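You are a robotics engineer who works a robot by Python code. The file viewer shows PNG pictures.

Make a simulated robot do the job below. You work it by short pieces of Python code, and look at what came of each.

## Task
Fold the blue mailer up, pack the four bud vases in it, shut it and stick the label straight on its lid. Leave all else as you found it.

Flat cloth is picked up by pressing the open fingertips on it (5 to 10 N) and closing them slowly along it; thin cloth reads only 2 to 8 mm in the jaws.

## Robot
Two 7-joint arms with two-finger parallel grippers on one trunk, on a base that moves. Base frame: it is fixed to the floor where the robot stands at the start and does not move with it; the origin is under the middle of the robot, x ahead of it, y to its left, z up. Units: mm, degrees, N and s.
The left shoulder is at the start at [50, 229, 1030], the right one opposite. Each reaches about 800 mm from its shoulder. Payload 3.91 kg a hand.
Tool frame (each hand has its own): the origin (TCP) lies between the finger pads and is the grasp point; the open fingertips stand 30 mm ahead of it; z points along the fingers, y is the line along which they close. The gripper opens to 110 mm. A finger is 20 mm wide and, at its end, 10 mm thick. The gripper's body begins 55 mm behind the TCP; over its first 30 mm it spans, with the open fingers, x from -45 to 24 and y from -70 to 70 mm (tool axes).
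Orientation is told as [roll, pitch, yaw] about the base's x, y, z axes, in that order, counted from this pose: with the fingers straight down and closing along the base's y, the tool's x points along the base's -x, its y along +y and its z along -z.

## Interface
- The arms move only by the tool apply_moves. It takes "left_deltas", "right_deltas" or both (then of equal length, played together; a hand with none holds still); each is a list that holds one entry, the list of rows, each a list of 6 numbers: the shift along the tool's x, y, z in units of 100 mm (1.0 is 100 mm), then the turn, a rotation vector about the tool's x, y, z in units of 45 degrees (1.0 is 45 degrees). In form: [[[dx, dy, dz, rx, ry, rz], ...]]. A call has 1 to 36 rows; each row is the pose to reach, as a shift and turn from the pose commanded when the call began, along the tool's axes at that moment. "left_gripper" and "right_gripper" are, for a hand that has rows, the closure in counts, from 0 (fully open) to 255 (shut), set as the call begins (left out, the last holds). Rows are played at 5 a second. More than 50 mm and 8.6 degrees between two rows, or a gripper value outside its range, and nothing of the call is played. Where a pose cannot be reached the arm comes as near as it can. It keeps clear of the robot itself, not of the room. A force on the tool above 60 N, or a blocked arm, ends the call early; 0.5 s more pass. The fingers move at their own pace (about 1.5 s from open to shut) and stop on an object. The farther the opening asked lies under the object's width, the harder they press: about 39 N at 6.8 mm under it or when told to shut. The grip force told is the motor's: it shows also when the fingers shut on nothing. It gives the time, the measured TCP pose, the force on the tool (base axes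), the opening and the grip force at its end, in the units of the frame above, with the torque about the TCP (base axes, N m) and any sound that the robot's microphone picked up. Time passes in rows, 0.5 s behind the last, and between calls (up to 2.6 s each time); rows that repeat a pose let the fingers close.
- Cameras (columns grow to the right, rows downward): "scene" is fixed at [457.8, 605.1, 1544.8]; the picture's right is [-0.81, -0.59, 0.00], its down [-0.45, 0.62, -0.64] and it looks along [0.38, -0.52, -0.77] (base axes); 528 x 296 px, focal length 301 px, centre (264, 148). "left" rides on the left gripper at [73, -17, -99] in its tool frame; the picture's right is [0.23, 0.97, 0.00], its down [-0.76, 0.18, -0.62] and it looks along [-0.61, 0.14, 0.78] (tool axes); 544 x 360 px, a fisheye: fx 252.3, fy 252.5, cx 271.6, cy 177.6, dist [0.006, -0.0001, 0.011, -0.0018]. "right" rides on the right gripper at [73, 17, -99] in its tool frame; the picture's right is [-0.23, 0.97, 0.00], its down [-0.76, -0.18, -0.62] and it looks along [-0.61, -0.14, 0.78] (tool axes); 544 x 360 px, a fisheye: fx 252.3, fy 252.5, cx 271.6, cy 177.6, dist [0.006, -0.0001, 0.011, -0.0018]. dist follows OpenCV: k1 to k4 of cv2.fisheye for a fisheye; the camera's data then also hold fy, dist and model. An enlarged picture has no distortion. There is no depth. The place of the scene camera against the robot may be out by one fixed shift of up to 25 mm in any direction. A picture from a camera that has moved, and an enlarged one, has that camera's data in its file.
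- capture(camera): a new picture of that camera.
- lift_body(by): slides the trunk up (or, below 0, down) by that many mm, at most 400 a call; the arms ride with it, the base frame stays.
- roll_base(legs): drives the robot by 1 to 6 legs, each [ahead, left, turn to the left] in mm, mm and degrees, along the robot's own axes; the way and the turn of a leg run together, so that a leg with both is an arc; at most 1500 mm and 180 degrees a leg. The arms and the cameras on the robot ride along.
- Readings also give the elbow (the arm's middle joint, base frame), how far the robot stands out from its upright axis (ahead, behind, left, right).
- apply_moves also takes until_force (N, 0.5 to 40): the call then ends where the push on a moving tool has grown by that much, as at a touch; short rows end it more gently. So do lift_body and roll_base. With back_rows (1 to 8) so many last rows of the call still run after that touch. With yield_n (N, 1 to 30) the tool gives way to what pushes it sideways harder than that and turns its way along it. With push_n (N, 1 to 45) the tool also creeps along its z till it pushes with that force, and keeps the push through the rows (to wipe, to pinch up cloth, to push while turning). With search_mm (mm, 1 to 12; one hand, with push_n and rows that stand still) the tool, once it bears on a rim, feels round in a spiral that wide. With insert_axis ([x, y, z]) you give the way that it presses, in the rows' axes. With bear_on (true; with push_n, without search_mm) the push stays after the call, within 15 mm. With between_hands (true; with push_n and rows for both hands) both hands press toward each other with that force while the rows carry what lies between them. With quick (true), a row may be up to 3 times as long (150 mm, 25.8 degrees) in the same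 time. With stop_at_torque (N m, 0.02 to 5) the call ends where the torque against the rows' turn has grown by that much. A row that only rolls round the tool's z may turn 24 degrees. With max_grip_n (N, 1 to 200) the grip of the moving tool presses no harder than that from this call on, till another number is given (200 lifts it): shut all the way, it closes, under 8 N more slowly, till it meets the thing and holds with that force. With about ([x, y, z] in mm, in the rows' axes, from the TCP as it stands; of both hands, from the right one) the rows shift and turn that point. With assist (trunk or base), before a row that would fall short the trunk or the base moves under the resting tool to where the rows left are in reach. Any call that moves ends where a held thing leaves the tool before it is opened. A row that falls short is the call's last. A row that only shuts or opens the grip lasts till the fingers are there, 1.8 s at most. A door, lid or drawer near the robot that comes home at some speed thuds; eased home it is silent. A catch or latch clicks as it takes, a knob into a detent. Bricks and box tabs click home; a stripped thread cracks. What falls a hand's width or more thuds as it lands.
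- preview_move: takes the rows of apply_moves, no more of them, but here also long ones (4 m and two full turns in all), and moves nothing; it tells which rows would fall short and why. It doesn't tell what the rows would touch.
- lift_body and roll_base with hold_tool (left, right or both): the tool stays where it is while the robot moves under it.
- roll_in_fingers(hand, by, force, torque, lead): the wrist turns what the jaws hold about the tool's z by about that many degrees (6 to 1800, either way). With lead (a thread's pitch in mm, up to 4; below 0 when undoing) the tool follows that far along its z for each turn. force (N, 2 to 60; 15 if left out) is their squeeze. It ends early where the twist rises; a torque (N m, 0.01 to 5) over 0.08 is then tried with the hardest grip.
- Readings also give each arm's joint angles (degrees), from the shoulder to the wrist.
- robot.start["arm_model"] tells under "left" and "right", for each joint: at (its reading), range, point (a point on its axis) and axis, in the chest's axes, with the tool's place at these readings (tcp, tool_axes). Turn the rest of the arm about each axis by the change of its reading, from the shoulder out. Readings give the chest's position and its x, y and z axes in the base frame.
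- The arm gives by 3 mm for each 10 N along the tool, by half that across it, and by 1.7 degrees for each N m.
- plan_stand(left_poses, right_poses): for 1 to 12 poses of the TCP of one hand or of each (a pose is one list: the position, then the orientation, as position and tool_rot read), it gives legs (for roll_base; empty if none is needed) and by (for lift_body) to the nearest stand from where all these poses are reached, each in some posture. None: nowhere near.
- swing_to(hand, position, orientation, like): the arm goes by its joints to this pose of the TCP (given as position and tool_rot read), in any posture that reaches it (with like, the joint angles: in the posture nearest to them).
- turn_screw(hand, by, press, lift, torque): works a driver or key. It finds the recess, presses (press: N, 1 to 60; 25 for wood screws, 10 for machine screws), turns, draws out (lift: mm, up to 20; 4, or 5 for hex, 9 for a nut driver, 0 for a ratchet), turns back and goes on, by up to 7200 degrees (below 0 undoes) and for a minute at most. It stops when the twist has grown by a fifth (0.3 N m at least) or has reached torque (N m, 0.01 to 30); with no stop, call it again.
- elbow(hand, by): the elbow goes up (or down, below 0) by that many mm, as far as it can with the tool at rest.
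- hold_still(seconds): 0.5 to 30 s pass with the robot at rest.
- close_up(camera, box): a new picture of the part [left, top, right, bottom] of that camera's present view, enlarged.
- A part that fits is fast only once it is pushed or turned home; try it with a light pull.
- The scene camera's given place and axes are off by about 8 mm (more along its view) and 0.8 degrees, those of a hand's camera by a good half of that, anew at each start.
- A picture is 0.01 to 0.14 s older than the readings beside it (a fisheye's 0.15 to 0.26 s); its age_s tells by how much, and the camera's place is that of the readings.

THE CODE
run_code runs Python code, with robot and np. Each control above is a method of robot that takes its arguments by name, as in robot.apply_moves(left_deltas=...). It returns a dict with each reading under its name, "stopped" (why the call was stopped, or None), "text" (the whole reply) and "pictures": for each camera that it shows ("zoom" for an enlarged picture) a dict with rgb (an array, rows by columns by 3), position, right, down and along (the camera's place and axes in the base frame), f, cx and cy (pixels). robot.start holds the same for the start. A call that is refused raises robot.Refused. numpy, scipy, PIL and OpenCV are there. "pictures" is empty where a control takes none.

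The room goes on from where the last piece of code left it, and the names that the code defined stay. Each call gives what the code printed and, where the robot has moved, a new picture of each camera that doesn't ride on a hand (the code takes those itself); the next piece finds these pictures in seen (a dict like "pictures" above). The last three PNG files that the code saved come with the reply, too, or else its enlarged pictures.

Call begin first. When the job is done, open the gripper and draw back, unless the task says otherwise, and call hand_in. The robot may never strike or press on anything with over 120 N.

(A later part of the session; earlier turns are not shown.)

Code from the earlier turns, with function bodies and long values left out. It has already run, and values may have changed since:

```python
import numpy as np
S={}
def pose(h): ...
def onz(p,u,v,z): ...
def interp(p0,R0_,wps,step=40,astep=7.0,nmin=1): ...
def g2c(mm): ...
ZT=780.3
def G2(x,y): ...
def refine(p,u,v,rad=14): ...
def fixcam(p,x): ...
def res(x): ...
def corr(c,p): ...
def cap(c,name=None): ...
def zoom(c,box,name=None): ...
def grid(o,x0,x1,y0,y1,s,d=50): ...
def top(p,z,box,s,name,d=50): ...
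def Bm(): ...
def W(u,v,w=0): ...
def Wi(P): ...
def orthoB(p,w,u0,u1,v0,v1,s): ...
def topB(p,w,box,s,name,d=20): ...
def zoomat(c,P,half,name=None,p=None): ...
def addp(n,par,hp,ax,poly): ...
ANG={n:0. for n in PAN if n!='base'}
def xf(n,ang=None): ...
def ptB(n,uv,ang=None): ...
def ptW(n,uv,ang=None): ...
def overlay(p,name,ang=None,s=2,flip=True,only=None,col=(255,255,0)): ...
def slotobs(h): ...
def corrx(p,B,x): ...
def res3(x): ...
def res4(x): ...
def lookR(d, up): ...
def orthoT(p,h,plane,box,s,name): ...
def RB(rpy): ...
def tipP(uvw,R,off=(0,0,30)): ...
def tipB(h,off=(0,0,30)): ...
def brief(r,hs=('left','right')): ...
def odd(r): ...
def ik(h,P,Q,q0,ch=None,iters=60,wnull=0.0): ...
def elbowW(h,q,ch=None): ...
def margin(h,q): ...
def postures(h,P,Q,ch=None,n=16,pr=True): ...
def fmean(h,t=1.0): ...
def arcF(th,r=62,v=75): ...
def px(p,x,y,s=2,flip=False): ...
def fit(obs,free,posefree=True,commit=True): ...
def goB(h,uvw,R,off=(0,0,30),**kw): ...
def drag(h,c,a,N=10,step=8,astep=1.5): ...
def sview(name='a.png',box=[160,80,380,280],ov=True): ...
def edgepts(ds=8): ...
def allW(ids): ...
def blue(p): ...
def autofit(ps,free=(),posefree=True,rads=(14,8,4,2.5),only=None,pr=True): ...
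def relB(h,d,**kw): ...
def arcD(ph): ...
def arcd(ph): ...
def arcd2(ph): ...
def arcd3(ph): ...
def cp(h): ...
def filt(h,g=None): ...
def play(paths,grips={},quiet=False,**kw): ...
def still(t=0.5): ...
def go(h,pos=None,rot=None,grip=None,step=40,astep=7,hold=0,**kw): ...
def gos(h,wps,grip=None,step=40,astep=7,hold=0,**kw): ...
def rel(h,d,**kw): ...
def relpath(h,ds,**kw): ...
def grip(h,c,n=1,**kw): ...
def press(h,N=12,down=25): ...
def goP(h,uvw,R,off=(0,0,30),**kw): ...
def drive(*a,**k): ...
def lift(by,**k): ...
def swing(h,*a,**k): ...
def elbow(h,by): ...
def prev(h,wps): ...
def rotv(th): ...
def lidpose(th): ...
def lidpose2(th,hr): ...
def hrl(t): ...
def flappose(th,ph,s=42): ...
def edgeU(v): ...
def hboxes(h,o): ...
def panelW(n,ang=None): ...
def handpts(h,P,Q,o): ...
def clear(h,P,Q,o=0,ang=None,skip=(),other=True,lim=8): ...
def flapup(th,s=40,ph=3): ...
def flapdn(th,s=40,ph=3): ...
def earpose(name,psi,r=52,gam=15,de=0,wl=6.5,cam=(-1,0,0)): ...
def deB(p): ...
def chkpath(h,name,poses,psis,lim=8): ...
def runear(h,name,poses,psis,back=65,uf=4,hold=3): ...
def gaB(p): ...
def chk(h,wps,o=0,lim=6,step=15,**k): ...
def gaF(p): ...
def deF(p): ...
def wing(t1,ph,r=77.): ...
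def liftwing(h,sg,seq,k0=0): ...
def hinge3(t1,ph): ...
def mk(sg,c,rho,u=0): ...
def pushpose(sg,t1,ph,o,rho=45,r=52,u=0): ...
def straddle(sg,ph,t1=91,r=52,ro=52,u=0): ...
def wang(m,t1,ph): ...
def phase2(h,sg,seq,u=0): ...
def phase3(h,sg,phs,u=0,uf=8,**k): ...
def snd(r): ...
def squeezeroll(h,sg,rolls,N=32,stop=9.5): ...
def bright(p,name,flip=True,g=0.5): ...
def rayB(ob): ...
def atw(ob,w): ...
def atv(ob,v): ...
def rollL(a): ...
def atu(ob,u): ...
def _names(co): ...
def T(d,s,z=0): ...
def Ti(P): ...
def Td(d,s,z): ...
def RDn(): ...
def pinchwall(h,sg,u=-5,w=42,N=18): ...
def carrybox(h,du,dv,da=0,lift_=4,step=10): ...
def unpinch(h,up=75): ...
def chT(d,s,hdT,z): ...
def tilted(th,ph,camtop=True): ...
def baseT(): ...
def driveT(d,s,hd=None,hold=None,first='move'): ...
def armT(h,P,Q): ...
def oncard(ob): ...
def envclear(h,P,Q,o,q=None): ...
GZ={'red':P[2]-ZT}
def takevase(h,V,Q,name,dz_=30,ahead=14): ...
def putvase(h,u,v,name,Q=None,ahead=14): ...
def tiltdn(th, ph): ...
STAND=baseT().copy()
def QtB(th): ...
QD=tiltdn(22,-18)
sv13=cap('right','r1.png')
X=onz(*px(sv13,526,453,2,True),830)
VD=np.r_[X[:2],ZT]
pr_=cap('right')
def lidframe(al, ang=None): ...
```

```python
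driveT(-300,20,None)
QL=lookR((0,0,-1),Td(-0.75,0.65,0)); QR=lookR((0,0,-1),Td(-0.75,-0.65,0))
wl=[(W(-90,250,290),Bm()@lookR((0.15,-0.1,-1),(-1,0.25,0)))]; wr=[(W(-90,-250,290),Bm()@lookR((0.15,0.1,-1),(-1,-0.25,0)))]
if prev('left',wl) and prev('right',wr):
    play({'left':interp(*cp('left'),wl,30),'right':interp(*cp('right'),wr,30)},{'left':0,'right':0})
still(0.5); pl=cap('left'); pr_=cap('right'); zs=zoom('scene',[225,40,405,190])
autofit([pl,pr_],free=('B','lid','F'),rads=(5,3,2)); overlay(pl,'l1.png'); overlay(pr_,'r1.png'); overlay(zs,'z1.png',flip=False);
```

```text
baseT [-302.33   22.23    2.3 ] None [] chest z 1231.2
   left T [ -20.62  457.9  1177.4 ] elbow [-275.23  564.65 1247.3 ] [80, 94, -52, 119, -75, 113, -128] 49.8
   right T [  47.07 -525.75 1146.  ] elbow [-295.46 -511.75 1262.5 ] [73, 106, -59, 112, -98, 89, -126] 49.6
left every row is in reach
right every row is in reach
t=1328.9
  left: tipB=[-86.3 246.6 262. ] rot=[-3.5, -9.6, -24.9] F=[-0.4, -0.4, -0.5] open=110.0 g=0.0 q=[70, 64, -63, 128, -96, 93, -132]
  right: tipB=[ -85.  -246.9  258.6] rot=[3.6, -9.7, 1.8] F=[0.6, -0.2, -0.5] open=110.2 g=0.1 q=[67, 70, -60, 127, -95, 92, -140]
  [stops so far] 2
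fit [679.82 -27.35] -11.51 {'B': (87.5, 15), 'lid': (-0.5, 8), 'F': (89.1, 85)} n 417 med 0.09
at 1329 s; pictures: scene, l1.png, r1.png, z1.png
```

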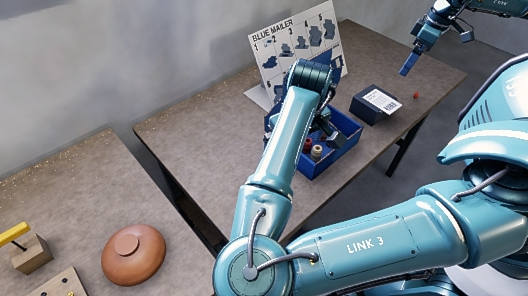

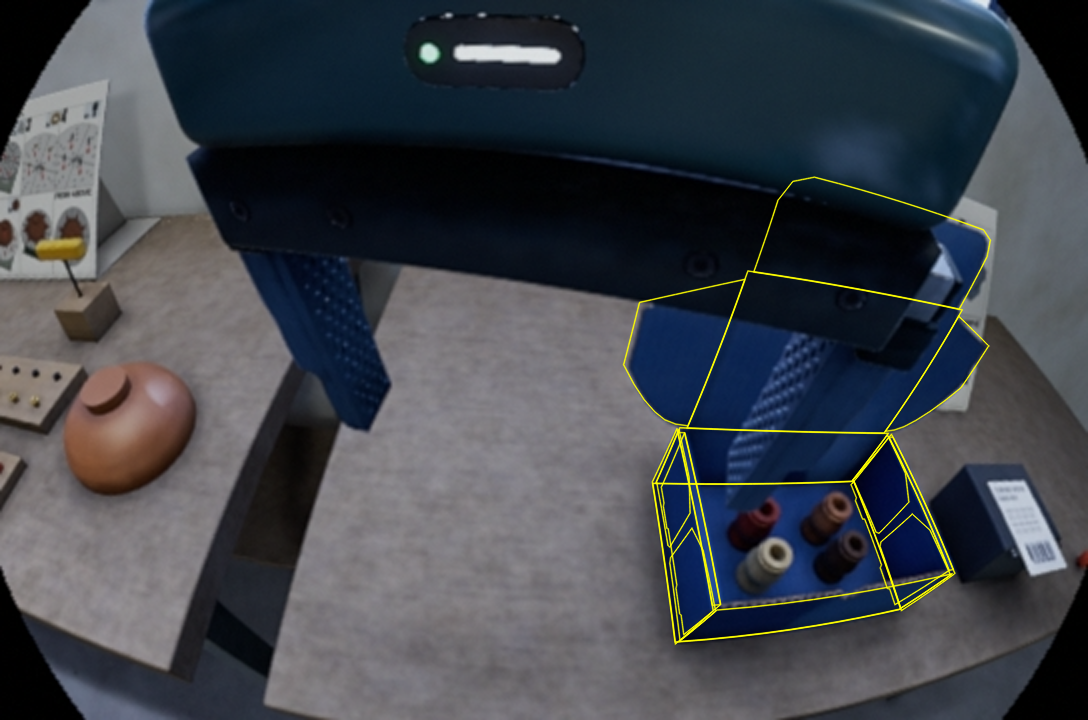

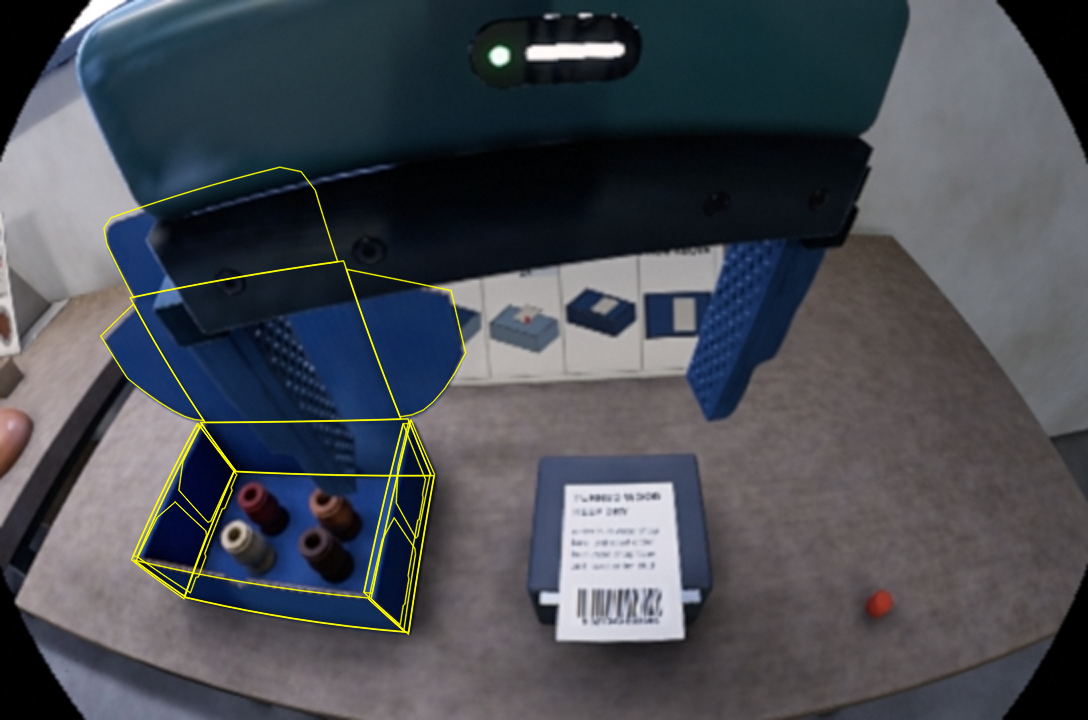

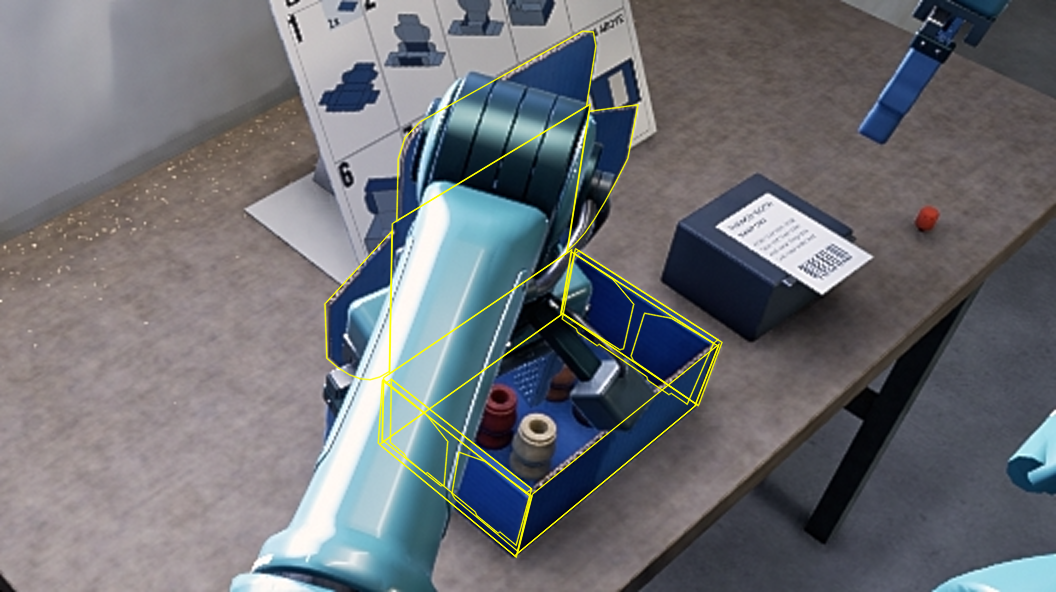

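```python
EV=np.array([0,1.,0])
def lidal(): return ANG['B']+ANG['lid']-90
def tuckpose(th,al=None,r=35,v=-68,cam=1):
    O,a,b=lidframe(lidal() if al is None else al); t=a*np.cos(np.radians(th))+b*np.sin(np.radians(th))
    Q=Bm()@lookR(-t,EV*cam); return tipP(O+a*149.7+t*r+EV*v,Q),Q
def dustpose(sg,ph,al=None,tau=45,a0=92,b0=42,back=0,O=None):
    O_,a,b=lidframe(lidal() if al is None else al); O=O_ if O is None else O
    f=sg*EV*np.cos(np.radians(ph))+b*np.sin(np.radians(ph)); ax=f*np.cos(np.radians(tau))+a*np.sin(np.radians(tau))
    Q=Bm()@lookR(-ax,a); return tipP(O+sg*EV*109.5+a*a0+f*b0+ax*back,Q),Q
def simpath(h,ps,q0,ch=None,every=1):
    q=np.array(q0,float)
    for i,(P,Q) in enumerate(ps):
        q,e=ik(h,P,Q,q,ch,40,0.3)
        if i%every==0 or i==len(ps)-1: print('  ',h,np.round(q).astype(int).tolist(),'e',round(e,1),'m',round(margin(h,q)),'elbow',Wi(elbowW(h,q,ch)).round())
    return q
q0=np.array(S['right_joint angles']); q0[6]=-20
simpath('right',[tuckpose(t) for t in range(0,111,10)],q0,every=2)
print('dust')
for h,sg,j7 in (('left',1,30),('right',-1,30)):
    q0=np.array(S[h+'_joint angles']); q0[6]=j7
    simpath(h,[dustpose(sg,p_) for p_ in range(0,101,10)]+[dustpose(sg,92,al_) for al_ in range(0,51,10)],q0,every=2)
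```

```text
right [98, 15, -99, 63, -78, 89, -43] e 0.0 m 26 elbow [-120. -273.  495.]
   right [99, 26, -99, 91, -98, 78, -24] e 0.0 m 37 elbow [-137. -328.  497.]
   right [97, 31, -103, 110, -125, 74, -3] e 0.0 m 34 elbow [-147. -352.  487.]
   right [97, 29, -115, 120, -155, 79, 19] e 0.0 m 9 elbow [-143. -346.  481.]
   right [110, 3, -147, 120, -164, 90, 61] e 5.0 m 0 elbow [-123. -216.  545.]
   right [99, -8, -147, 109, -164, 110, 72] e 56.3 m 0 elbow [-116. -156.  486.]
   right [93, -11, -147, 102, -164, 115, 75] e 74.5 m 0 elbow [-119. -138.  453.]
dust
   left [65, 38, -69, 67, -67, 71, -71] e 0.0 m 44 elbow [-184.  423.  353.]
   left [61, 48, -72, 89, -78, 52, -42] e 0.0 m 55 elbow [-221.  466.  356.]
   left [60, 52, -74, 105, -108, 43, 1] e 0.0 m 39 elbow [-238.  481.  359.]
   left [56, 48, -73, 114, -139, 55, 41] e 0.0 m 25 elbow [-232.  467.  340.]
   left [74, 40, -95, 116, -150, 69, 80] e 0.0 m 14 elbow [-178.  431.  386.]
   left [89, 24, -111, 110, -141, 81, 109] e 0.0 m 23 elbow [-128.  356.  442.]
   left [86, 26, -121, 119, -164, 83, 118] e 2.4 m 0 elbow [-134.  368.  428.]
   left [92, -2, -147, 115, -164, 101, 158] e 24.7 m 0 elbow [-110.  225.  450.]
   left [76, -11, -147, 99, -164, 115, 166] e 74.3 m 0 elbow [-131.  176.  368.]
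   right [65, 40, -69, 64, -65, 74, -76] e 0.0 m 41 elbow [-193. -395.  356.]
   right [61, 51, -70, 87, -74, 54, -49] e 0.0 m 57 elbow [-237. -440.  361.]
   right [59, 57, -73, 103, -101, 42, -8] e 0.0 m 41 elbow [-259. -458.  365.]
   right [53, 54, -69, 115, -134, 52, 35] e 0.0 m 29 elbow [-259. -449.  344.]
   right [67, 47, -87, 118, -150, 67, 72] e 0.0 m 14 elbow [-212. -422.  369.]
   right [86, 32, -109, 114, -145, 80, 105] e 0.0 m 19 elbow [-149. -357.  431.]
   right [87, 34, -122, 122, -164, 80, 116] e 18.5 m 0 elbow [-156. -368.  430.]
   right [94, 2, -147, 119, -164, 100, 160] e 44.7 m 0 elbow [-111. -209.  460.]
   right [78, -8, -147, 103, -164, 115, 170] e 92.0 m 0 elbow [-126. -156.  376.]
at 1329 s; pictures: none, as the robot has not moved
```

```python
def scan(h,ps,q0,ch):
    q=np.array(q0,float); worst=99; emax=0; lo=np.full(7,999.); hi=-lo; ez=9999; jump=0
    for i,(P,Q) in enumerate(ps):
        qo=q.copy(); q,e=ik(h,P,Q,q,ch,60 if i==0 else 22,0.25)
        if i: jump=max(jump,np.abs(q-qo).max())
        worst=min(worst,margin(h,q)); emax=max(emax,e); lo=np.minimum(lo,q); hi=np.maximum(hi,q); ez=min(ez,elbowW(h,q,ch)[2])
    return worst,emax,lo.round().astype(int).tolist(),hi.round().astype(int).tolist(),round(ez),round(jump)
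flipx=lambda ps:[(P,Q@np.diag([-1.,-1,1])) for P,Q in ps]
dps=[dustpose(1,p_) for p_ in range(0,101,10)]+[dustpose(1,92,al_) for al_ in range(0,51,10)]
for d_ in (-300,-400,-480):
  for z_ in (950,1050,1230):
    ch=chT(d_,20,2,z_)
    for nm,ps,q0 in (('top,+',dps,[65,40,-69,67,-67,71,-71]),('under,-',flipx(dps),[65,40,-69,67,110,-71,-71]),('top,-',dps,[65,40,-69,67,110,-71,110])):
        w=scan('left',ps,q0,ch)
        if w[1]<3: print(d_,z_,nm,round(w[0]),*w[2:])
```

```text
-300 950 top,+ 0 [103, 5, -138, 64, -161, 66, -55] [126, 51, -81, 142, -47, 115, 149] 1008 17
-300 950 under,- 2 [65, 26, -104, 64, -31, -111, -50] [123, 49, -60, 142, 118, -74, 110] 836 38
-300 1050 under,- 7 [29, 27, -101, 72, -56, -106, -54] [109, 52, -58, 137, 113, -66, 105] 813 32
-300 1230 under,- 18 [7, 24, -78, 68, -84, -97, -68] [58, 48, -53, 120, 103, -53, 106] 943 21
at 1329 s; pictures: none, as the robot has not moved
```

```python
def dustpose(sg,ph,al=None,tau=49,a0=95,b0=45,back=0,O=None):
    O_,a,b=lidframe(lidal() if al is None else al); O=O_ if O is None else O
    f=sg*EV*np.cos(np.radians(ph))+b*np.sin(np.radians(ph)); ax=f*np.cos(np.radians(tau))+a*np.sin(np.radians(tau))
    Q=Bm()@lookR(-ax,-a); return tipP(O+sg*EV*109.5+a*a0+f*b0+ax*back,Q),Q
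tps=[tuckpose(t,cam=-1) for t in range(0,111,10)]
simpath('right',tps,[98,15,-99,63,100,-89,-43],every=2)
print('dust')
for h,sg in (('left',1),('right',-1)):
    simpath(h,[dustpose(sg,p_) for p_ in range(0,101,10)]+[dustpose(sg,92,al_) for al_ in range(0,51,10)],[65,40,-69,67,110,-71,-71],every=2)
for ph,al in [(0,-3),(30,-3),(60,-3),(80,-3),(95,-3),(92,20),(92,35),(92,45),(92,50)]:
    ang={**ANG,'tuck':73,'dL':ph,'dR':ph,'lid':al+90-ANG['B']}
    print(ph,al,clear('left',*dustpose(1,ph,al),2,ang,skip=[('dL','tip'),('dL','fin')],other=False,lim=20),envclear('right',*dustpose(-1,ph,al),2))
```

```text
right [95, 16, -94, 63, 98, -92, -43] e 0.0 m 23 elbow [-118. -274.  482.]
   right [94, 26, -93, 91, 78, -82, -24] e 0.0 m 33 elbow [-136. -330.  477.]
   right [89, 32, -93, 110, 51, -80, -8] e 0.0 m 34 elbow [-148. -357.  448.]
   right [72, 34, -88, 120, 15, -87, -2] e 0.0 m 24 elbow [-167. -366.  372.]
   right [33, 29, -64, 120, -29, -77, -18] e 0.0 m 24 elbow [-263. -345.  227.]
   right [15, 23, -55, 108, -68, -57, -4] e 0.0 m 36 elbow [-336. -315.  178.]
   right [16, 22, -57, 99, -86, -58, 12] e 0.0 m 45 elbow [-333. -311.  177.]
dust
   left [61, 35, -59, 68, 102, -77, -67] e 0.0 m 38 elbow [-185.  414.  338.]
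   left [53, 43, -56, 89, 89, -64, -38] e 0.0 m 51 elbow [-224.  450.  323.]
   left [51, 48, -59, 104, 69, -57, -2] e 0.0 m 40 elbow [-241.  466.  325.]
   left [52, 45, -64, 113, 45, -64, 35] e 0.0 m 31 elbow [-232.  456.  320.]
   left [59, 38, -75, 115, 32, -78, 65] e 0.0 m 29 elbow [-197.  424.  328.]
   left [72, 27, -90, 110, 34, -90, 93] e 0.0 m 25 elbow [-148.  372.  368.]
   left [51, 32, -80, 120, 5, -89, 83] e 0.0 m 24 elbow [-206.  398.  287.]
   left [9, 24, -56, 117, -43, -68, 70] e 0.0 m 27 elbow [-365.  360.  172.]
   left [0, 21, -56, 100, -84, -58, 101] e 0.0 m 44 elbow [-408.  346.  162.]
   right [61, 38, -59, 65, 104, -80, -72] e 0.0 m 35 elbow [-194. -387.  342.]
   right [51, 47, -53, 87, 93, -66, -43] e 0.0 m 49 elbow [-239. -424.  326.]
   right [48, 52, -56, 103, 74, -56, -9] e 0.0 m 41 elbow [-262. -443.  329.]
   right [49, 51, -60, 114, 49, -61, 29] e 0.0 m 30 elbow [-258. -439.  326.]
   right [55, 44, -70, 117, 33, -75, 60] e 0.0 m 27 elbow [-225. -412.  327.]
   right [68, 34, -86, 113, 32, -89, 89] e 0.0 m 26 elbow [-172. -367.  359.]
   right [48, 40, -76, 123, 5, -85, 80] e 0.0 m 21 elbow [-232. -392.  291.]
   right [9, 32, -55, 120, -40, -67, 74] e 0.0 m 24 elbow [-368. -361.  191.]
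   right [-2, 27, -53, 103, -84, -56, 104] e 0.0 m 41 elbow [-419. -335.  173.]
0 -3 {} {}
30 -3 {} {'ik': 34.8}
60 -3 {} {'ik': 0.0}
80 -3 {'tuck:body': np.float64(19.5), 'tuck:mot': np.float64(18.9)} {'ik': 0.1}
95 -3 {'tuck:fin-': np.float64(18.3), 'tuck:body': np.float64(8.6), 'tuck:mot': np.float64(10.9)} {'ik': 0.0}
92 20 {'tuck:fin-': np.float64(19.5), 'tuck:body': np.float64(12.1), 'tuck:mot': np.float64(11.8)} {'ik': 6.5}
92 35 {'tuck:fin-': np.float64(19.5), 'tuck:body': np.float64(12.1), 'tuck:mot': np.float64(11.8)} {}
92 45 {'tuck:fin-': np.float64(19.5), 'tuck:body': np.float64(12.1), 'tuck:mot': np.float64(11.8)} {'table': 26}
92 50 {'F:fin+': np.float64(13.3), 'F:fin-': np.float64(13.6), 'eFL:tip+': np.float64(19.6), 'eFL:fin+': np.float64(15.6), 'eFL:fin-': np.float64(19.2), 'L:tip+': np.float64(15.4), 'L:fin+': np.float64(12.7), 'L:fin-': np.float64(18.8), 'sL:tip+': np.float64(15.4), 'sL:tip-': np.float64(17.1), 'sL:fin+': np.float64(12.8), 'sL:fin-': np.float64(15.2), 'iL:tip+': np.float64(15.4), 'iL:tip-': np.float64(17.1), 'iL:fin+': np.float64(12.9), 'iL:fin-': np.float64(15.2), 'tuck:fin-': np.float64(19.5), 'tuck:body': np.float64(12.1), 'tuck:mot': np.float64(11.8)} {'table': 5}
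at 1329 s; pictures: none, as the robot has not moved
```

```python
for h in ('left','right'):
    q=np.array(S[h+'_joint angles']); q2=q.copy(); q2[4]+=180; q2[5]*=-1; q2[6]+=180
    P,Q=pose(h); swing(h,P+np.array([0,0,20]),Q,like=q2)
```

```text
t=1334.1
  left: tipB=[-86.2 247.7 282.3] rot=[-3.6, -9.6, -24.6] F=[0.3, 0.0, -0.5] open=110.0 g=0.1 q=[73, 64, -62, 128, 87, -96, 49]
  [stops so far] 2
t=1339.2
  right: tipB=[ -85.2 -247.4  279. ] rot=[3.8, -9.7, 1.6] F=[0.2, -0.3, -0.7] open=110.2 g=0.1 q=[69, 70, -58, 126, 88, -94, 40]
  [stops so far] 2
at 1339 s; pictures: scene
```

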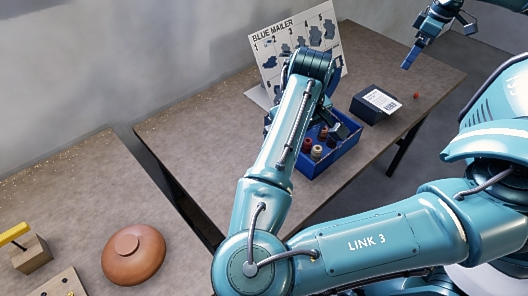

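```python
Qh=QtB(20); ws=[(tipP((-45,150,160),Qh),Qh),(tipP((-42,115.5,105),Qh),Qh)]; chk('left',ws+[(tipP((-38,115.5,45),Qh),Qh)],36,lim=8)
gos('left',ws,grip=g2c(36),step=20,quiet=True); still(0.5)
r=gos('left',[(tipP((-38,115.5,45),Qh),Qh)],step=8,until_force=4,quiet=True); print(r['stopped'])
play({'left':[cp('left')]*7},{'left':255},quiet=True,max_grip_n=22); print('pinch',S['left_opening'],S['left_grasp_force'],Bm().T@fmean('left',0.5),tipB('left'))
P,Q=tuckpose(0,r=100,cam=-1)
ws=[(W(-60,-220,380),Bm()@lookR((0,0,-1),(-0.7,-0.7,0))),(P,Q)]; chk('right',ws,30,lim=15)
if prev('right',ws): gos('right',ws,grip=g2c(30),step=25)
still(0.5); pr_=cap('right'); overlay(pr_,'r1.png');
```

```text
left clearance {}
None
pinch 9.2 22.4 [-0.29  0.02  0.14] [-39.42 116.27  43.39]
right clearance {}
right every row is in reach
t=1352.8
  right: tipB=[ 88.8 -68.8 327.5] rot=[3.1, 0.4, 78.7] F=[0.8, 0.1, 0.7] open=62.0 g=0.0 q=[96, 14, -83, 60, 93, -103, -43]
  [stops so far] 2
at 1354 s; pictures: scene, r1.png
```

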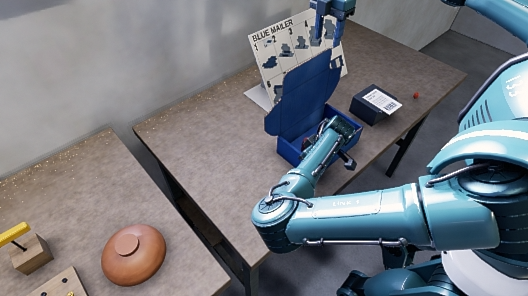

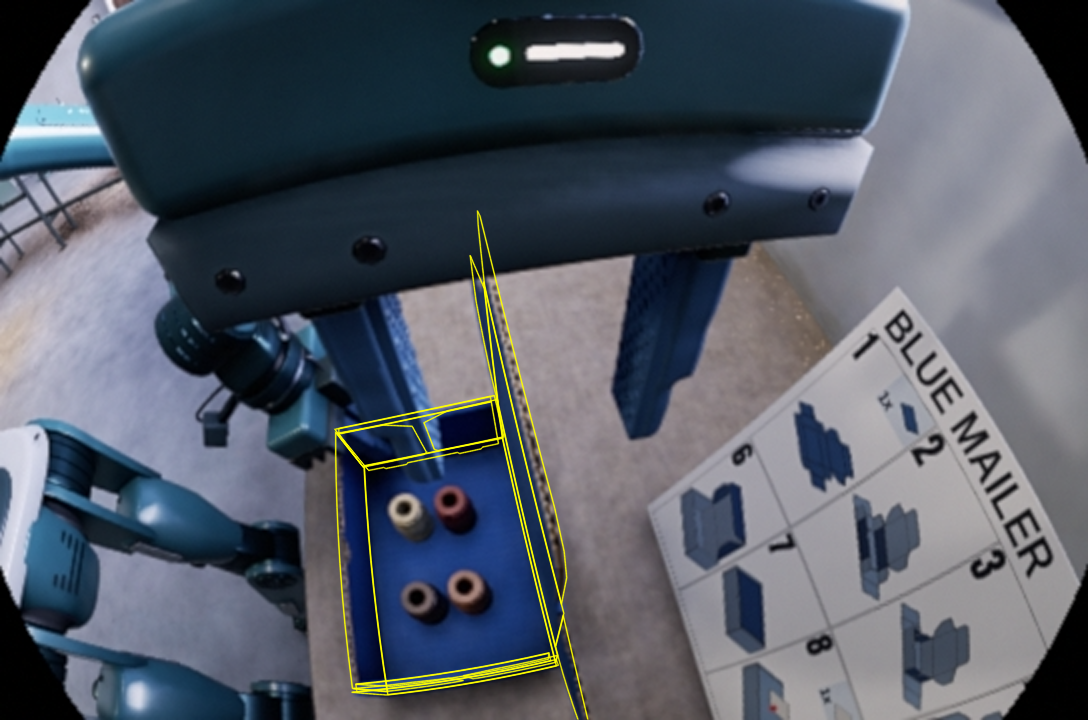

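```python
print(S['right_opening'],tipB('right'),Wi(tuckpose(0,r=100,cam=-1)[0]))
r=gos('right',[tuckpose(0,r=90,cam=-1)],grip=g2c(24),hold=5,quiet=True); still(0.5); print(S['right_opening'],tipB('right'))
r=gos('right',[tuckpose(0,r=34,cam=-1)],step=6,until_force=3,quiet=True); still(0.5); print(r['stopped'],tipB('right'))
pr_=cap('right'); overlay(pr_,'r1.png');
```

```text
52.9 [ 89.07 -68.48 327.44] [ 94.08 -68.   358.76]
24.4 [ 90.02 -67.16 317.04]
None [ 89.61 -67.15 263.34]
at 1360 s; pictures: scene, r1.png
```

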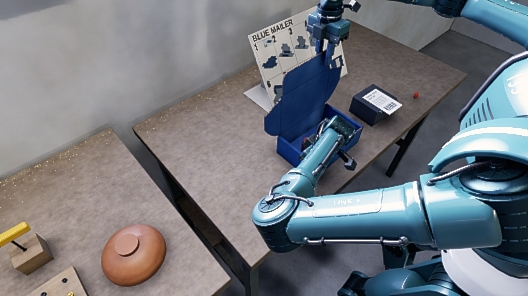

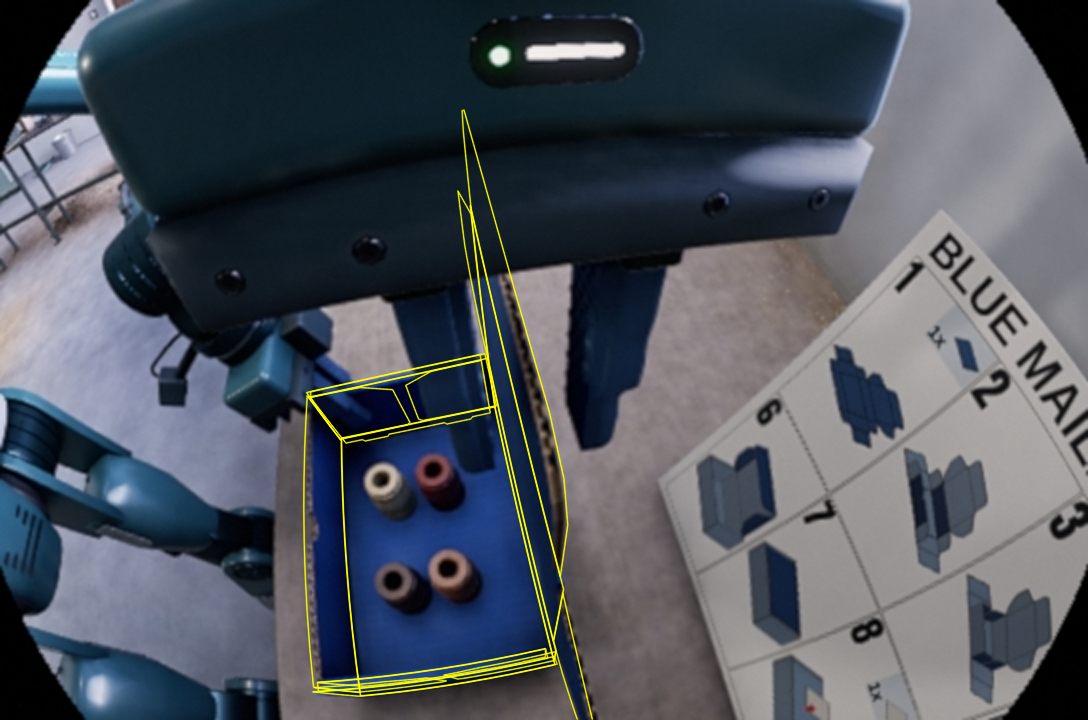

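```python
play({'right':[cp('right')]*8},{'right':255},quiet=True,max_grip_n=20); print('pinch',Bm().T@fmean('right',1),S['right_opening'],S['right_grasp_force'])
dOff=np.zeros(3); TH=[0]
def foldtuck(ths):
    global dOff
    for th in ths:
        ps=[tuckpose(t,r=34,cam=-1) for t in np.linspace(TH[0],th,max(2,int(abs(th-TH[0])/2.5)+1))[1:]]
        ps=[(P+Bm()@dOff,Q) for P,Q in ps]
        r=play({'right':ps+[ps[-1]]},quiet=True,until_force=9); TH[0]=th; s1=snd(r); r2=still(0.5)
        f=Bm().T@np.array(r2['right_mean force']); fl=Bm().T@np.array(r2['left_mean force'])
        print(th,'F',f.round(1),'L',fl.round(1),'off',dOff.round(1),'tip',tipB('right').round(1),'open',S['right_opening'],np.round(S['right_joint angles']).astype(int).tolist(),r['stopped'] or '',s1,snd(r2))
        if r['stopped']: return False
        dOff=dOff+np.array([0,np.clip(f[1]*0.1,-0.7,0.7),np.clip(f[2]*0.15,-1.2,1.2)])
    return True
foldtuck([8,16,24,32,40,50]); pr_=cap('right'); overlay(pr_,'r1.png',ang={**ANG,'tuck':TH[0]});
```

```text
pinch [-0.13 -0.21  0.01] 2.2 20.4
8 F [-0.5  2.3  2.2] L [ 1.  -0.1  2.8] off [0. 0. 0.] tip [ 85.1 -67.8 262.5] open 2.3 [89, 20, -85, 75, 84, -92, -36]  [] []
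16 F [-1.6  1.9  0.1] L [ 0.5 -0.9  2.1] off [0.  0.2 0.3] tip [ 79.2 -67.4 262.3] open 2.3 [89, 24, -86, 86, 78, -88, -29]  [] []
24 F [-1.9  3.   0.8] L [ 0.8 -2.1  2.4] off [0.  0.4 0.3] tip [ 74.5 -68.5 260.8] open 2.3 [89, 28, -88, 95, 70, -84, -22]  [] []
32 F [-2.3  2.7  2. ] L [ 0.7 -1.9  2.2] off [0.  0.7 0.5] tip [ 71.5 -66.8 259.4] open 2.3 [88, 30, -90, 103, 61, -81, -15]  [] []
40 F [-1.4  0.7  0.8] L [ 1.1 -1.1  1.8] off [0.  1.  0.8] tip [ 67.  -65.  256.7] open 2.3 [87, 32, -92, 110, 50, -80, -8]  [] []
50 F [-1.8  1.3  0.2] L [ 1.6 -0.6  1.4] off [0.  1.1 0.9] tip [ 63.3 -66.2 251.7] open 2.3 [84, 33, -96, 116, 35, -81, 0]  [] []
at 1373 s; pictures: scene, r1.png
```

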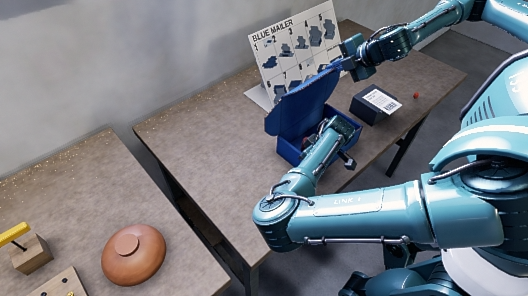

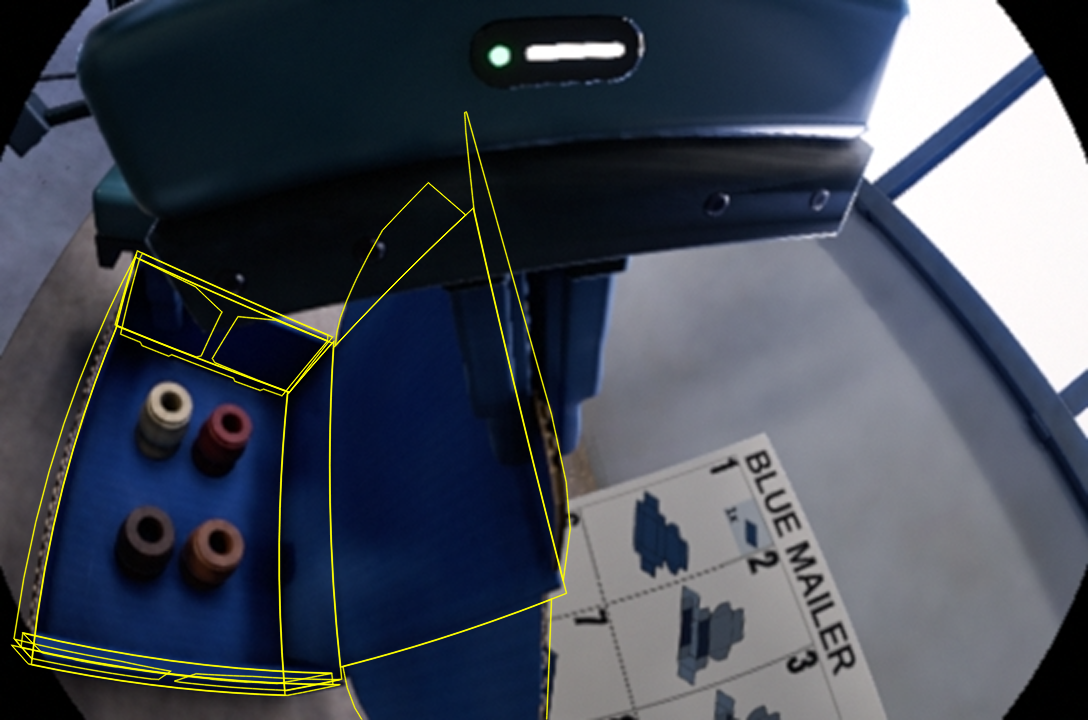

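```python
for th in (70,90,106): print(th,clear('right',*tuckpose(th,r=34,cam=-1),2,{**ANG,'tuck':th},skip=[('tuck','tip'),('tuck','fin')],lim=25))
if prev('right',[tuckpose(t,r=34,cam=-1) for t in (60,70,80,90,100,106)]):
    foldtuck([60,70,80,90,98,106]); pr_=cap('right'); overlay(pr_,'r1.png',ang={**ANG,'tuck':TH[0]}); print(Wi(np.array(S['right_elbow'])),Wi(np.array(S['left_elbow'])))
```

```text
70 {}
90 {}
106 {}
right every row is in reach
60 F [-1.9  1.3  1.2] L [ 2.2 -1.6  1.3] off [0.  1.2 0.9] tip [ 58.9 -65.9 247.5] open 2.3 [81, 33, -101, 120, 18, -83, 7]  [] []
70 F [-1.3  2.6 -0.3] L [ 1.6 -2.1  1.6] off [0.  1.3 1.1] tip [ 54.9 -66.5 243.2] open 2.3 [78, 32, -105, 121, 2, -86, 13]  [] []
80 F [-1.5  2.7  0.1] L [ 1.4 -1.8  1.4] off [0.  1.6 1. ] tip [ 55.  -66.8 236. ] open 2.3 [74, 31, -110, 118, -14, -90, 17]  [] []
90 F [-1.3  1.  -0.2] L [ 1.9 -1.2  1.4] off [0.  1.8 1.1] tip [ 53.7 -67.8 230.9] open 2.3 [71, 29, -115, 114, -27, -93, 22]  [] []
98 F [-0.7  1.8  0.1] L [ 1.1 -1.7  2.3] off [0.  1.9 1. ] tip [ 54.2 -66.9 225.9] open 2.3 [68, 27, -118, 109, -36, -96, 26]  [] []
106 F [-1.4 -0.1 -0.2] L [2.3 0.2 2.3] off [0.  2.1 1. ] tip [ 53.6 -66.4 222.5] open 2.3 [64, 24, -118, 101, -46, -98, 28]  [] []
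[-164.34 -322.13  334.3 ] [-203.63  400.37  300.2 ]
at 1383 s; pictures: scene, r1.png
```

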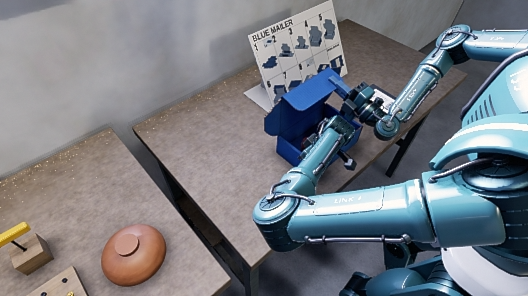

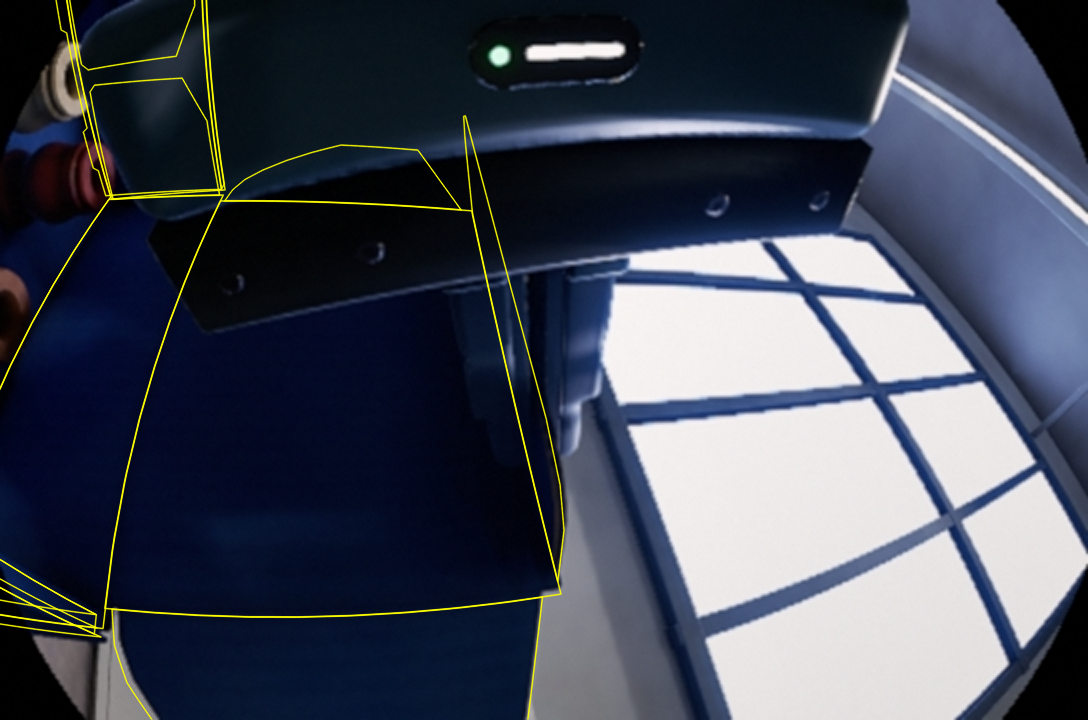

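```python
foldtuck([96,86])
r=grip('right',g2c(45),7); r=still(0.8); print(S['right_opening'],Bm().T@np.array(r['right_mean force']))
P,Q=cp('right'); r=gos('right',[(P-Q[:,2]*75,Q)],step=10,until_force=3,quiet=True); print(r['stopped']); still(0.5)
ANG['tuck']=76
pr_=cap('right'); zs=zoom('scene',[245,50,385,150]); autofit([pr_,zs],free=('tuck','lid'),posefree=False,rads=(10,5,3)); overlay(pr_,'r1.png'); overlay(zs,'z1.png',flip=False,only=['lid','tuck','dL','dR']);
```

```text
96 F [-0.3 -1.  -0.1] L [1.3 0.9 2.2] off [0.  2.1 1. ] tip [ 52.6 -64.2 228.3] open 2.3 [66, 28, -114, 110, -36, -95, 23]  [] []
86 F [-0.7 -0.5  0.4] L [0.6 0.3 2. ] off [0. 2. 1.] tip [ 54.  -66.3 233.1] open 2.3 [69, 30, -110, 115, -24, -91, 18]  [] []
44.8 [ 0.16  0.12 -0.16]
None
fit [679.82 -27.35] -11.51 {'tuck': (76.1, 62), 'lid': (-1.4, 29)} n 289 med 0.75
at 1393 s; pictures: scene, r1.png, z1.png
```

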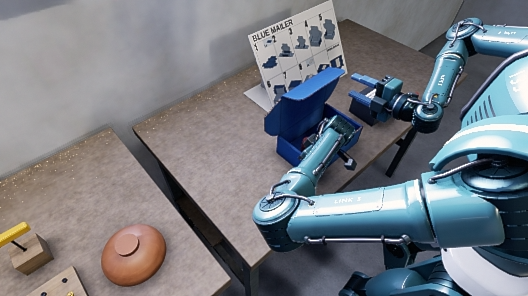

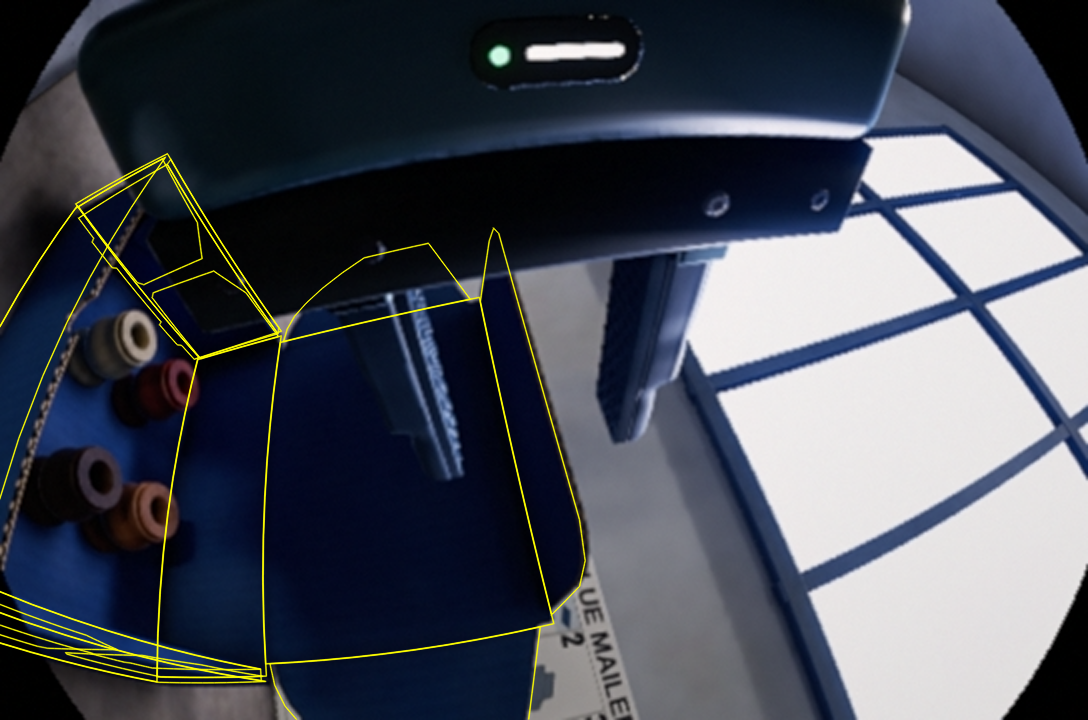

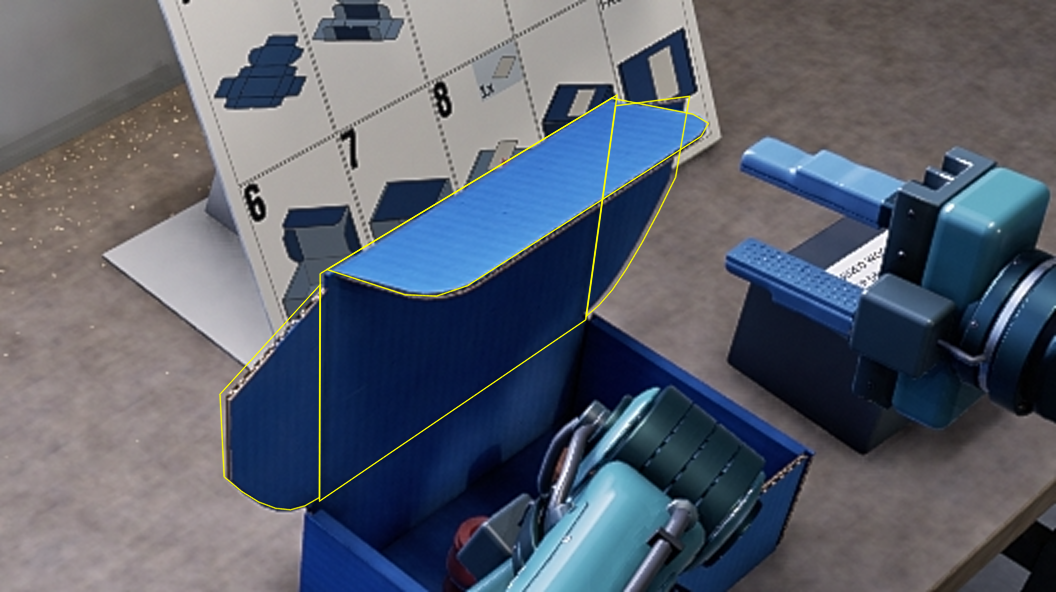

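```python
r=grip('left',g2c(36),5); P,Q=cp('left'); r=gos('left',[(P-Q[:,2]*70,Q)],step=12,until_force=4,quiet=True); print(r['stopped'])
for h,sg in (('left',1),('right',-1)):
    ws=[dustpose(sg,75,back=130)]+[dustpose(sg,p_,back=b_) for p_,b_ in ((50,115),(25,95),(0,70))]
    if h=='left': ws=[(cp(h)[0]+Bm()@np.array([-40,40,50]),cp(h)[1])]+ws
    w=chk(h,ws,36,lim=12)
    if not w and prev(h,ws): gos(h,ws,grip=g2c(30),step=25,astep=6)
still(0.5); pl=cap('left'); pr_=cap('right'); autofit([pl,pr_],free=('tuck','lid','dL','dR','B'),rads=(6,4,2.5)); overlay(pl,'l1.png'); overlay(pr_,'r1.png');
```

```text
None
left clearance {}
left every row is in reach
t=1403.5
  left: tipB=[ 87.5 200.4 228.3] rot=[-5.1, -40.7, -98.5] F=[0.2, -0.2, 0.3] open=30.0 g=0.0 q=[69, 41, -66, 67, 111, -81, -69]
  [stops so far] 2
right clearance {}
right every row is in reach
t=1410.3
  right: tipB=[  88.5 -199.7  227.5] rot=[5.0, -40.8, 74.9] F=[-0.2, 0.5, 0.0] open=30.3 g=0.1 q=[62, 40, -51, 63, 102, -90, -72]
  [stops so far] 2
fit [681.49 -28.15] -11.54 {'tuck': (75.8, 76), 'lid': (-2.8, 114), 'dL': (3.3, 16), 'dR': (-0.4, 35), 'B': (88.9, 59)} n 503 med 0.11
at 1411 s; pictures: scene, l1.png, r1.png
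```

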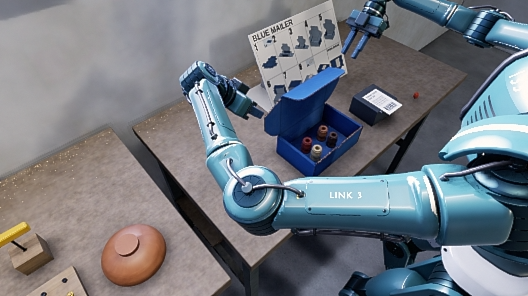

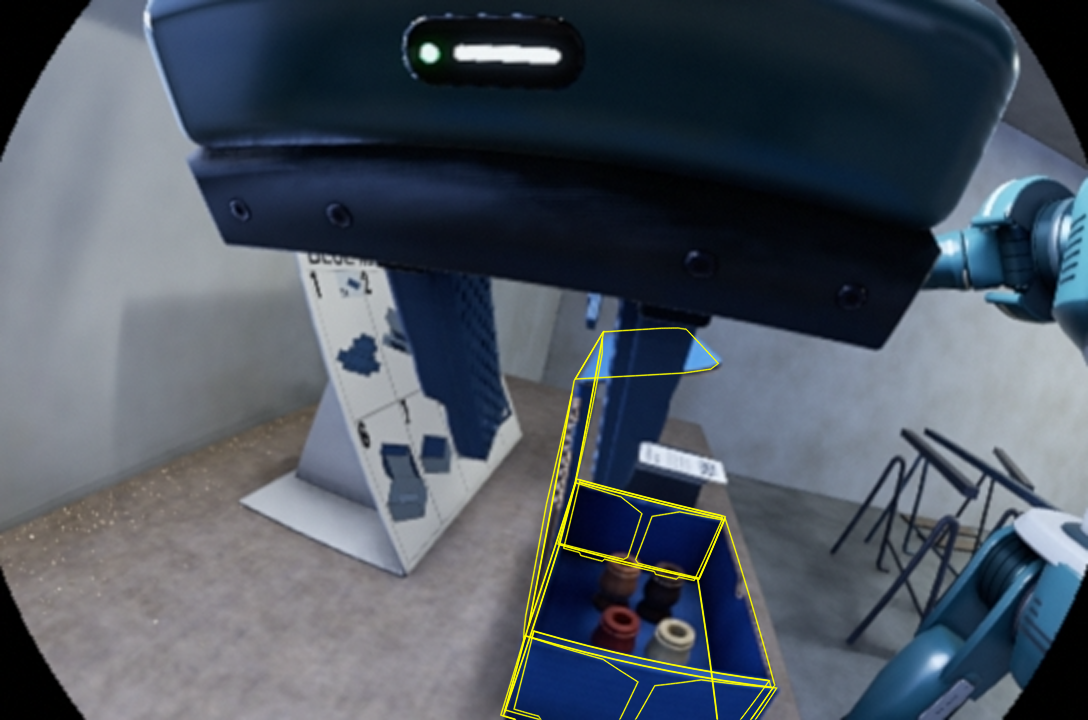

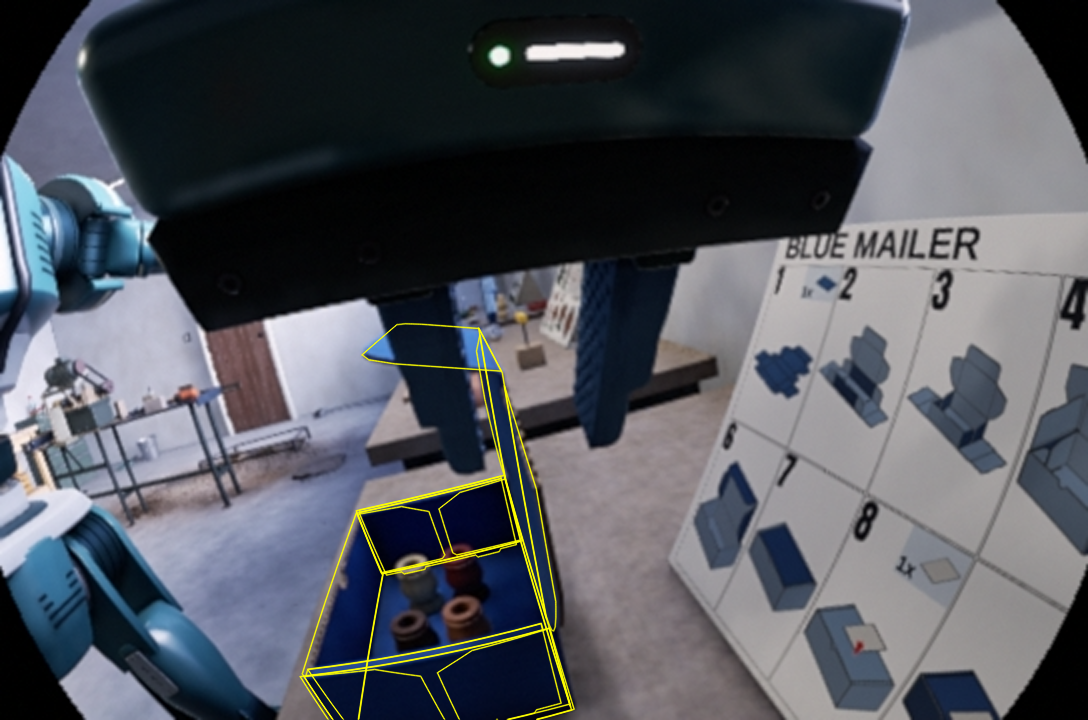

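```python
PHI={'left':3.0,'right':0.0}; SG={'left':1,'right':-1}; AL=[lidal()]; OH=lidframe(0)[0].copy(); print(AL,OH)
ps={h:interp(*cp(h),[dustpose(SG[h],PHI[h],back=50),dustpose(SG[h],PHI[h],back=0)],6,3) for h in SG}
r=play(ps,until_force=3); still(0.5)
pl=cap('left'); pr_=cap('right'); overlay(pl,'l1.png',only=['dL','lid','L']); overlay(pr_,'r1.png',only=['dR','lid','R']);
```

```text
[np.float64(-3.877344897231552)] [77.81  0.   79.49]
t=1414.3
  left: tipB=[ 81.1 153.3 174.6] rot=[-5.0, -40.8, -95.6] F=[-0.1, -0.2, 1.0] open=30.0 g=0.1 q=[64, 38, -68, 69, 108, -71, -65]
  right: tipB=[  85.4 -154.7  175.8] rot=[5.0, -40.9, 74.8] F=[0.0, 0.4, 0.2] open=30.3 g=0.1 q=[58, 35, -52, 63, 99, -83, -72]
  [stops so far] 2
at 1415 s; pictures: scene, l1.png, r1.png
```

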